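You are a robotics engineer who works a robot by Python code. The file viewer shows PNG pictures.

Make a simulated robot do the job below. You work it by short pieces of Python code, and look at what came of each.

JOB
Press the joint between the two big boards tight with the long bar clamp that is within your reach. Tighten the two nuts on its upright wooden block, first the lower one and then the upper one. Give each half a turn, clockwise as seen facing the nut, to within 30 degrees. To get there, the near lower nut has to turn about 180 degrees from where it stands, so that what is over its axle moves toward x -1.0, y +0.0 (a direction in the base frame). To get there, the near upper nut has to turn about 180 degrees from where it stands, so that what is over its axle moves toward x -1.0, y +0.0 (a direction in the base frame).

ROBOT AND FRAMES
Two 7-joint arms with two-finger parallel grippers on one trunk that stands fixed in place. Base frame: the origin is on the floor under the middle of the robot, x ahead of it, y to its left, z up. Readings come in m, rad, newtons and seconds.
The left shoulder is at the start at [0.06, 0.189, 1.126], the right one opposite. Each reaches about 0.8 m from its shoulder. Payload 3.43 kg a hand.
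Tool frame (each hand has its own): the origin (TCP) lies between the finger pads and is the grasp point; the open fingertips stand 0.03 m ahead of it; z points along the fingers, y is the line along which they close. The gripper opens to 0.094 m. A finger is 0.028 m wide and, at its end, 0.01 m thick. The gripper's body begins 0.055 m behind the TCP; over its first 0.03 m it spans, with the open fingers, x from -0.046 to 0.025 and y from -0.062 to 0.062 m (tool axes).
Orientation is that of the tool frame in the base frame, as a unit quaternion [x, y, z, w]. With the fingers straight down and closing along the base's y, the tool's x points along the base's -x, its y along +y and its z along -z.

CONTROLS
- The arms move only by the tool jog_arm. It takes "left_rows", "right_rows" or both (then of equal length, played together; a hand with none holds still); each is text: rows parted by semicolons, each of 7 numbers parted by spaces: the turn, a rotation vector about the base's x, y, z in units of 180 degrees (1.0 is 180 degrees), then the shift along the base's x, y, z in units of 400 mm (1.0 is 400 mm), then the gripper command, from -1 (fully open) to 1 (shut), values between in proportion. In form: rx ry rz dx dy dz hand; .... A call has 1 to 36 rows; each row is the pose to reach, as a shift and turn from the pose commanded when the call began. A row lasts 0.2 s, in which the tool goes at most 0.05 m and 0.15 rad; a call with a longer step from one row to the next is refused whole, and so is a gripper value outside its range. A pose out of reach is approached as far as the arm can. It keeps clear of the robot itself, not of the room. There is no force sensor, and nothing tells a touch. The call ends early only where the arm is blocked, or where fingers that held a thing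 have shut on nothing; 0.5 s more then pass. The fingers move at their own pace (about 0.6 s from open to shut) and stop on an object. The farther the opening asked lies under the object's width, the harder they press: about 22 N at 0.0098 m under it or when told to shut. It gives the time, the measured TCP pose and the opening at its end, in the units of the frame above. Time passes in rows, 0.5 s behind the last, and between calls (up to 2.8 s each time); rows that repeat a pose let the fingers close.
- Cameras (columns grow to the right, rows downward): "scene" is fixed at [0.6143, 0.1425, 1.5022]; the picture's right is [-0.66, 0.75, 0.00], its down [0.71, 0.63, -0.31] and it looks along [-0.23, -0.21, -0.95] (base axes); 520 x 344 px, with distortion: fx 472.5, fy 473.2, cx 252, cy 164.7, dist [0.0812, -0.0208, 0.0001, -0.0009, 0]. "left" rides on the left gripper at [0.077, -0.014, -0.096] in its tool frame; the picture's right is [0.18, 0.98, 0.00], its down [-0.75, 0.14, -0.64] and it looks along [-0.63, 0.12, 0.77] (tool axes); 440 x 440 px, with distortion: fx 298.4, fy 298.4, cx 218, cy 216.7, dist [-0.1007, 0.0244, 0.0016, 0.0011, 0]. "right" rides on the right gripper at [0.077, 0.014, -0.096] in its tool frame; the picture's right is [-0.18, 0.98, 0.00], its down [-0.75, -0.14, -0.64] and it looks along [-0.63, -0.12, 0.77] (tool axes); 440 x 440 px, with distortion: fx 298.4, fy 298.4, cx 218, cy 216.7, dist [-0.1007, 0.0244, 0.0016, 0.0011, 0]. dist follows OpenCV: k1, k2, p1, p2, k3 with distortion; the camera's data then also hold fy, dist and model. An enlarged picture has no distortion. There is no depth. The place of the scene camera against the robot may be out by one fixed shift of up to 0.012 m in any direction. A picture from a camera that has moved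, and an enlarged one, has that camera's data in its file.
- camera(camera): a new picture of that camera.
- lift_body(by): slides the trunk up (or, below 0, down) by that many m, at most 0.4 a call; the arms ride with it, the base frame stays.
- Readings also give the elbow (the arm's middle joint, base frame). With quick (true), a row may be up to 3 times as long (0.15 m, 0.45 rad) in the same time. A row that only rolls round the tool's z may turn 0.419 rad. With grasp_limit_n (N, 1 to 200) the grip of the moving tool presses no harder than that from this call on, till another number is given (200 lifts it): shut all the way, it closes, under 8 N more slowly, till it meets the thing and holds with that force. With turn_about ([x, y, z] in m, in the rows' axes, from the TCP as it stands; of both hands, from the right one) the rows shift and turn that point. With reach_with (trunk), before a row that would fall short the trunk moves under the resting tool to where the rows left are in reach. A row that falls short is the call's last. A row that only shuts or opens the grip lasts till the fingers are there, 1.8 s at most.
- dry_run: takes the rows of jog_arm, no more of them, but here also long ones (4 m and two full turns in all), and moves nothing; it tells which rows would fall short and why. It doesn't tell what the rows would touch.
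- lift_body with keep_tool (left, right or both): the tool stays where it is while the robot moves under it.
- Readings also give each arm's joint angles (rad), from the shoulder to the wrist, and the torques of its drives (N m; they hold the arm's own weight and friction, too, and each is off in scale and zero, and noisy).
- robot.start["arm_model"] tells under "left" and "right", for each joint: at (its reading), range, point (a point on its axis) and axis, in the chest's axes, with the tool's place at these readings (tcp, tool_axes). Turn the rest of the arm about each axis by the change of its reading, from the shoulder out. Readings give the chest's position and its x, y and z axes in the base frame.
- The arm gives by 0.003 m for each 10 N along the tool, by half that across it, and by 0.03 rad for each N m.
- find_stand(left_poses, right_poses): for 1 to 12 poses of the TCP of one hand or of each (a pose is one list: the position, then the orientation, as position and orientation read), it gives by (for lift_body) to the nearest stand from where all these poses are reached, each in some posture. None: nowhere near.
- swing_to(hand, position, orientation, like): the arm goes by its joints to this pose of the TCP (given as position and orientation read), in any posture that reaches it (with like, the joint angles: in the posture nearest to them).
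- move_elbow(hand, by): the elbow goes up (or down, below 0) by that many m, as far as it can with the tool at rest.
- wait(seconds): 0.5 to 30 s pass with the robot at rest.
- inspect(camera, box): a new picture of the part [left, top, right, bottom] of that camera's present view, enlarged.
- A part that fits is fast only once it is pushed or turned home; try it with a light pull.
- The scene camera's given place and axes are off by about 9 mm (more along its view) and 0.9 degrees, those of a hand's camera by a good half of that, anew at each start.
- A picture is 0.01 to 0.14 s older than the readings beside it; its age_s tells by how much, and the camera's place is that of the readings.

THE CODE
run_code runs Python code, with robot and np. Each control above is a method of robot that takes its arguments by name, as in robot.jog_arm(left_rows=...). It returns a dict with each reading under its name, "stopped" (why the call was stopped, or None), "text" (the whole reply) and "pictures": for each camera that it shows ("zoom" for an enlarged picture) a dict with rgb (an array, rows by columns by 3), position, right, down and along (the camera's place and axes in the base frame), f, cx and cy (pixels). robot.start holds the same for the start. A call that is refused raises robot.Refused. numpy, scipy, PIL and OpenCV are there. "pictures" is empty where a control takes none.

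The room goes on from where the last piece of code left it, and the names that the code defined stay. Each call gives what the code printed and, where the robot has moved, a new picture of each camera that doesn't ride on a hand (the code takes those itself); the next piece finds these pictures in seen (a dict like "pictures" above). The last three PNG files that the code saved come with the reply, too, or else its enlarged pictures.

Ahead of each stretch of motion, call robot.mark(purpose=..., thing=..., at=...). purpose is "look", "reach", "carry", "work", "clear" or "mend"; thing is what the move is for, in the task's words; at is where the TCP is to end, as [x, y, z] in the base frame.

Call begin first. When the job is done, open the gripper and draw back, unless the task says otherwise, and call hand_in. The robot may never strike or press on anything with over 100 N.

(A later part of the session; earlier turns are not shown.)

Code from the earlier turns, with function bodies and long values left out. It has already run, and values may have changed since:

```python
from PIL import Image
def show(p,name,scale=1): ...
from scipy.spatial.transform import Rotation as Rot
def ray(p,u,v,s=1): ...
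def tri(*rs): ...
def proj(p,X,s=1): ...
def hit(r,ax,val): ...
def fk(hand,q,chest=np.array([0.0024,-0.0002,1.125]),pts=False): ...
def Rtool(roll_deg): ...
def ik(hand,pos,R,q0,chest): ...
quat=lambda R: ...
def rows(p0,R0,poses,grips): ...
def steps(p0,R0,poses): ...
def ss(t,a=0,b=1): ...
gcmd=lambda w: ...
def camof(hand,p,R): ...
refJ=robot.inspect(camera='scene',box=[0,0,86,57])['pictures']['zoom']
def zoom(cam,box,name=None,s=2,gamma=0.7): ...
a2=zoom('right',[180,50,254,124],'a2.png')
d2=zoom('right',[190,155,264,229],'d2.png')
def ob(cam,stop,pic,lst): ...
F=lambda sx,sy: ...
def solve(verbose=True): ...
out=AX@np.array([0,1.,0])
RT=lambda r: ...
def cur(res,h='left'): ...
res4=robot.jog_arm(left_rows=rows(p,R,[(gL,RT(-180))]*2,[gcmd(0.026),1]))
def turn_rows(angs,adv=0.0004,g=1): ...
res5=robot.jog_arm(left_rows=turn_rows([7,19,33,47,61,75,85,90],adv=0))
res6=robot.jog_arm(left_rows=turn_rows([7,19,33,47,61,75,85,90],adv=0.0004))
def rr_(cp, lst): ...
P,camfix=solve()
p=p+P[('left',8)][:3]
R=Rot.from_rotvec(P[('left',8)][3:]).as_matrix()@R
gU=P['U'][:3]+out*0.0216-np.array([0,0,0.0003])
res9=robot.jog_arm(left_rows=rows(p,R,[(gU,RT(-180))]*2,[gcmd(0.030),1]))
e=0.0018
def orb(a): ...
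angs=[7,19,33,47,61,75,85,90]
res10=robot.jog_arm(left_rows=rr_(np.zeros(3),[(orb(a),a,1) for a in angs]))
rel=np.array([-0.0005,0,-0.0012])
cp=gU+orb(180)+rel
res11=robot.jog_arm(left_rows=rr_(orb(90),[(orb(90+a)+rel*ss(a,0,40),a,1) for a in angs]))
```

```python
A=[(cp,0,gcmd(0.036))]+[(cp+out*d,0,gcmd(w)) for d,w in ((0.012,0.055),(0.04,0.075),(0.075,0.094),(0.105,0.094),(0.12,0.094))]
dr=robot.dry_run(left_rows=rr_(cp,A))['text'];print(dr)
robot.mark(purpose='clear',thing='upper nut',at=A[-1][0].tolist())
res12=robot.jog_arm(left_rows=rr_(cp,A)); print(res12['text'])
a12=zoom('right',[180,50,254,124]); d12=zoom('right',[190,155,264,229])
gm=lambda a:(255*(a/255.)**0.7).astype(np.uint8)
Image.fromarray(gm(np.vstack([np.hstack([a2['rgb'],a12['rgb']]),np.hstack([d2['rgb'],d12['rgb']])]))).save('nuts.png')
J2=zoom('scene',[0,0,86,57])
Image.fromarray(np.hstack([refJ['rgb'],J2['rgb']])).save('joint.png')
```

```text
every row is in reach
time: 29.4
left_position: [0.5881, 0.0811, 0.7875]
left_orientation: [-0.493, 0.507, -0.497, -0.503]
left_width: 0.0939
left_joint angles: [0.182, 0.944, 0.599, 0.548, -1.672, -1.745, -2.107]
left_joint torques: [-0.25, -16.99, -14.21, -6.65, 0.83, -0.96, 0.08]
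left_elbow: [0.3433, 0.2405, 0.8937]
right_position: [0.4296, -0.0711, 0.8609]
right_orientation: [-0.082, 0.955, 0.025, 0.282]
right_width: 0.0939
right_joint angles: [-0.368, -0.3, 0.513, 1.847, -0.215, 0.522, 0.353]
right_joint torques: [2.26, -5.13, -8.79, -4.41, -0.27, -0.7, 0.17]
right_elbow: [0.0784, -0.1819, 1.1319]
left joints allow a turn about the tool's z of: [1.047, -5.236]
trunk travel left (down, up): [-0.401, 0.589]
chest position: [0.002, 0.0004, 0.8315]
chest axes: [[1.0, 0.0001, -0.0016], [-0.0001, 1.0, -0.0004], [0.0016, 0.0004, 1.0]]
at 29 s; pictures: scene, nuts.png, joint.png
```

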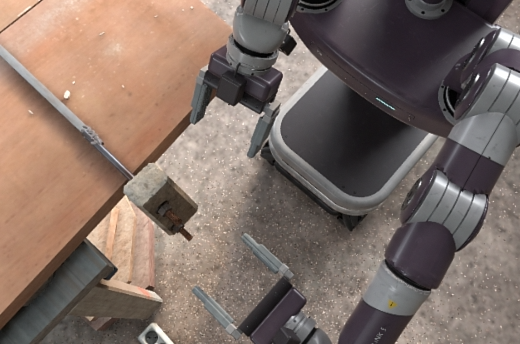

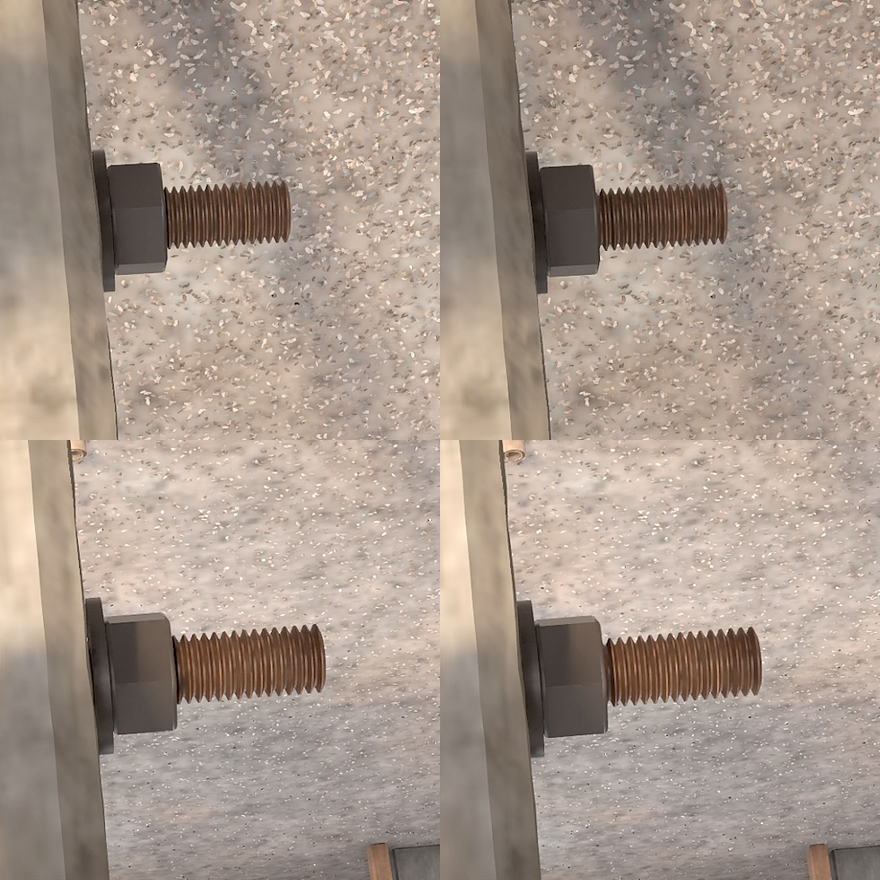

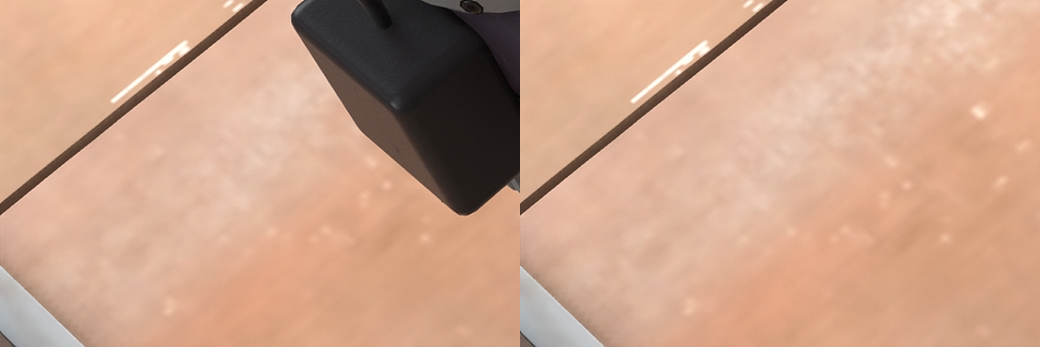

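Request:
hand_in()

```text
Handed in.
```

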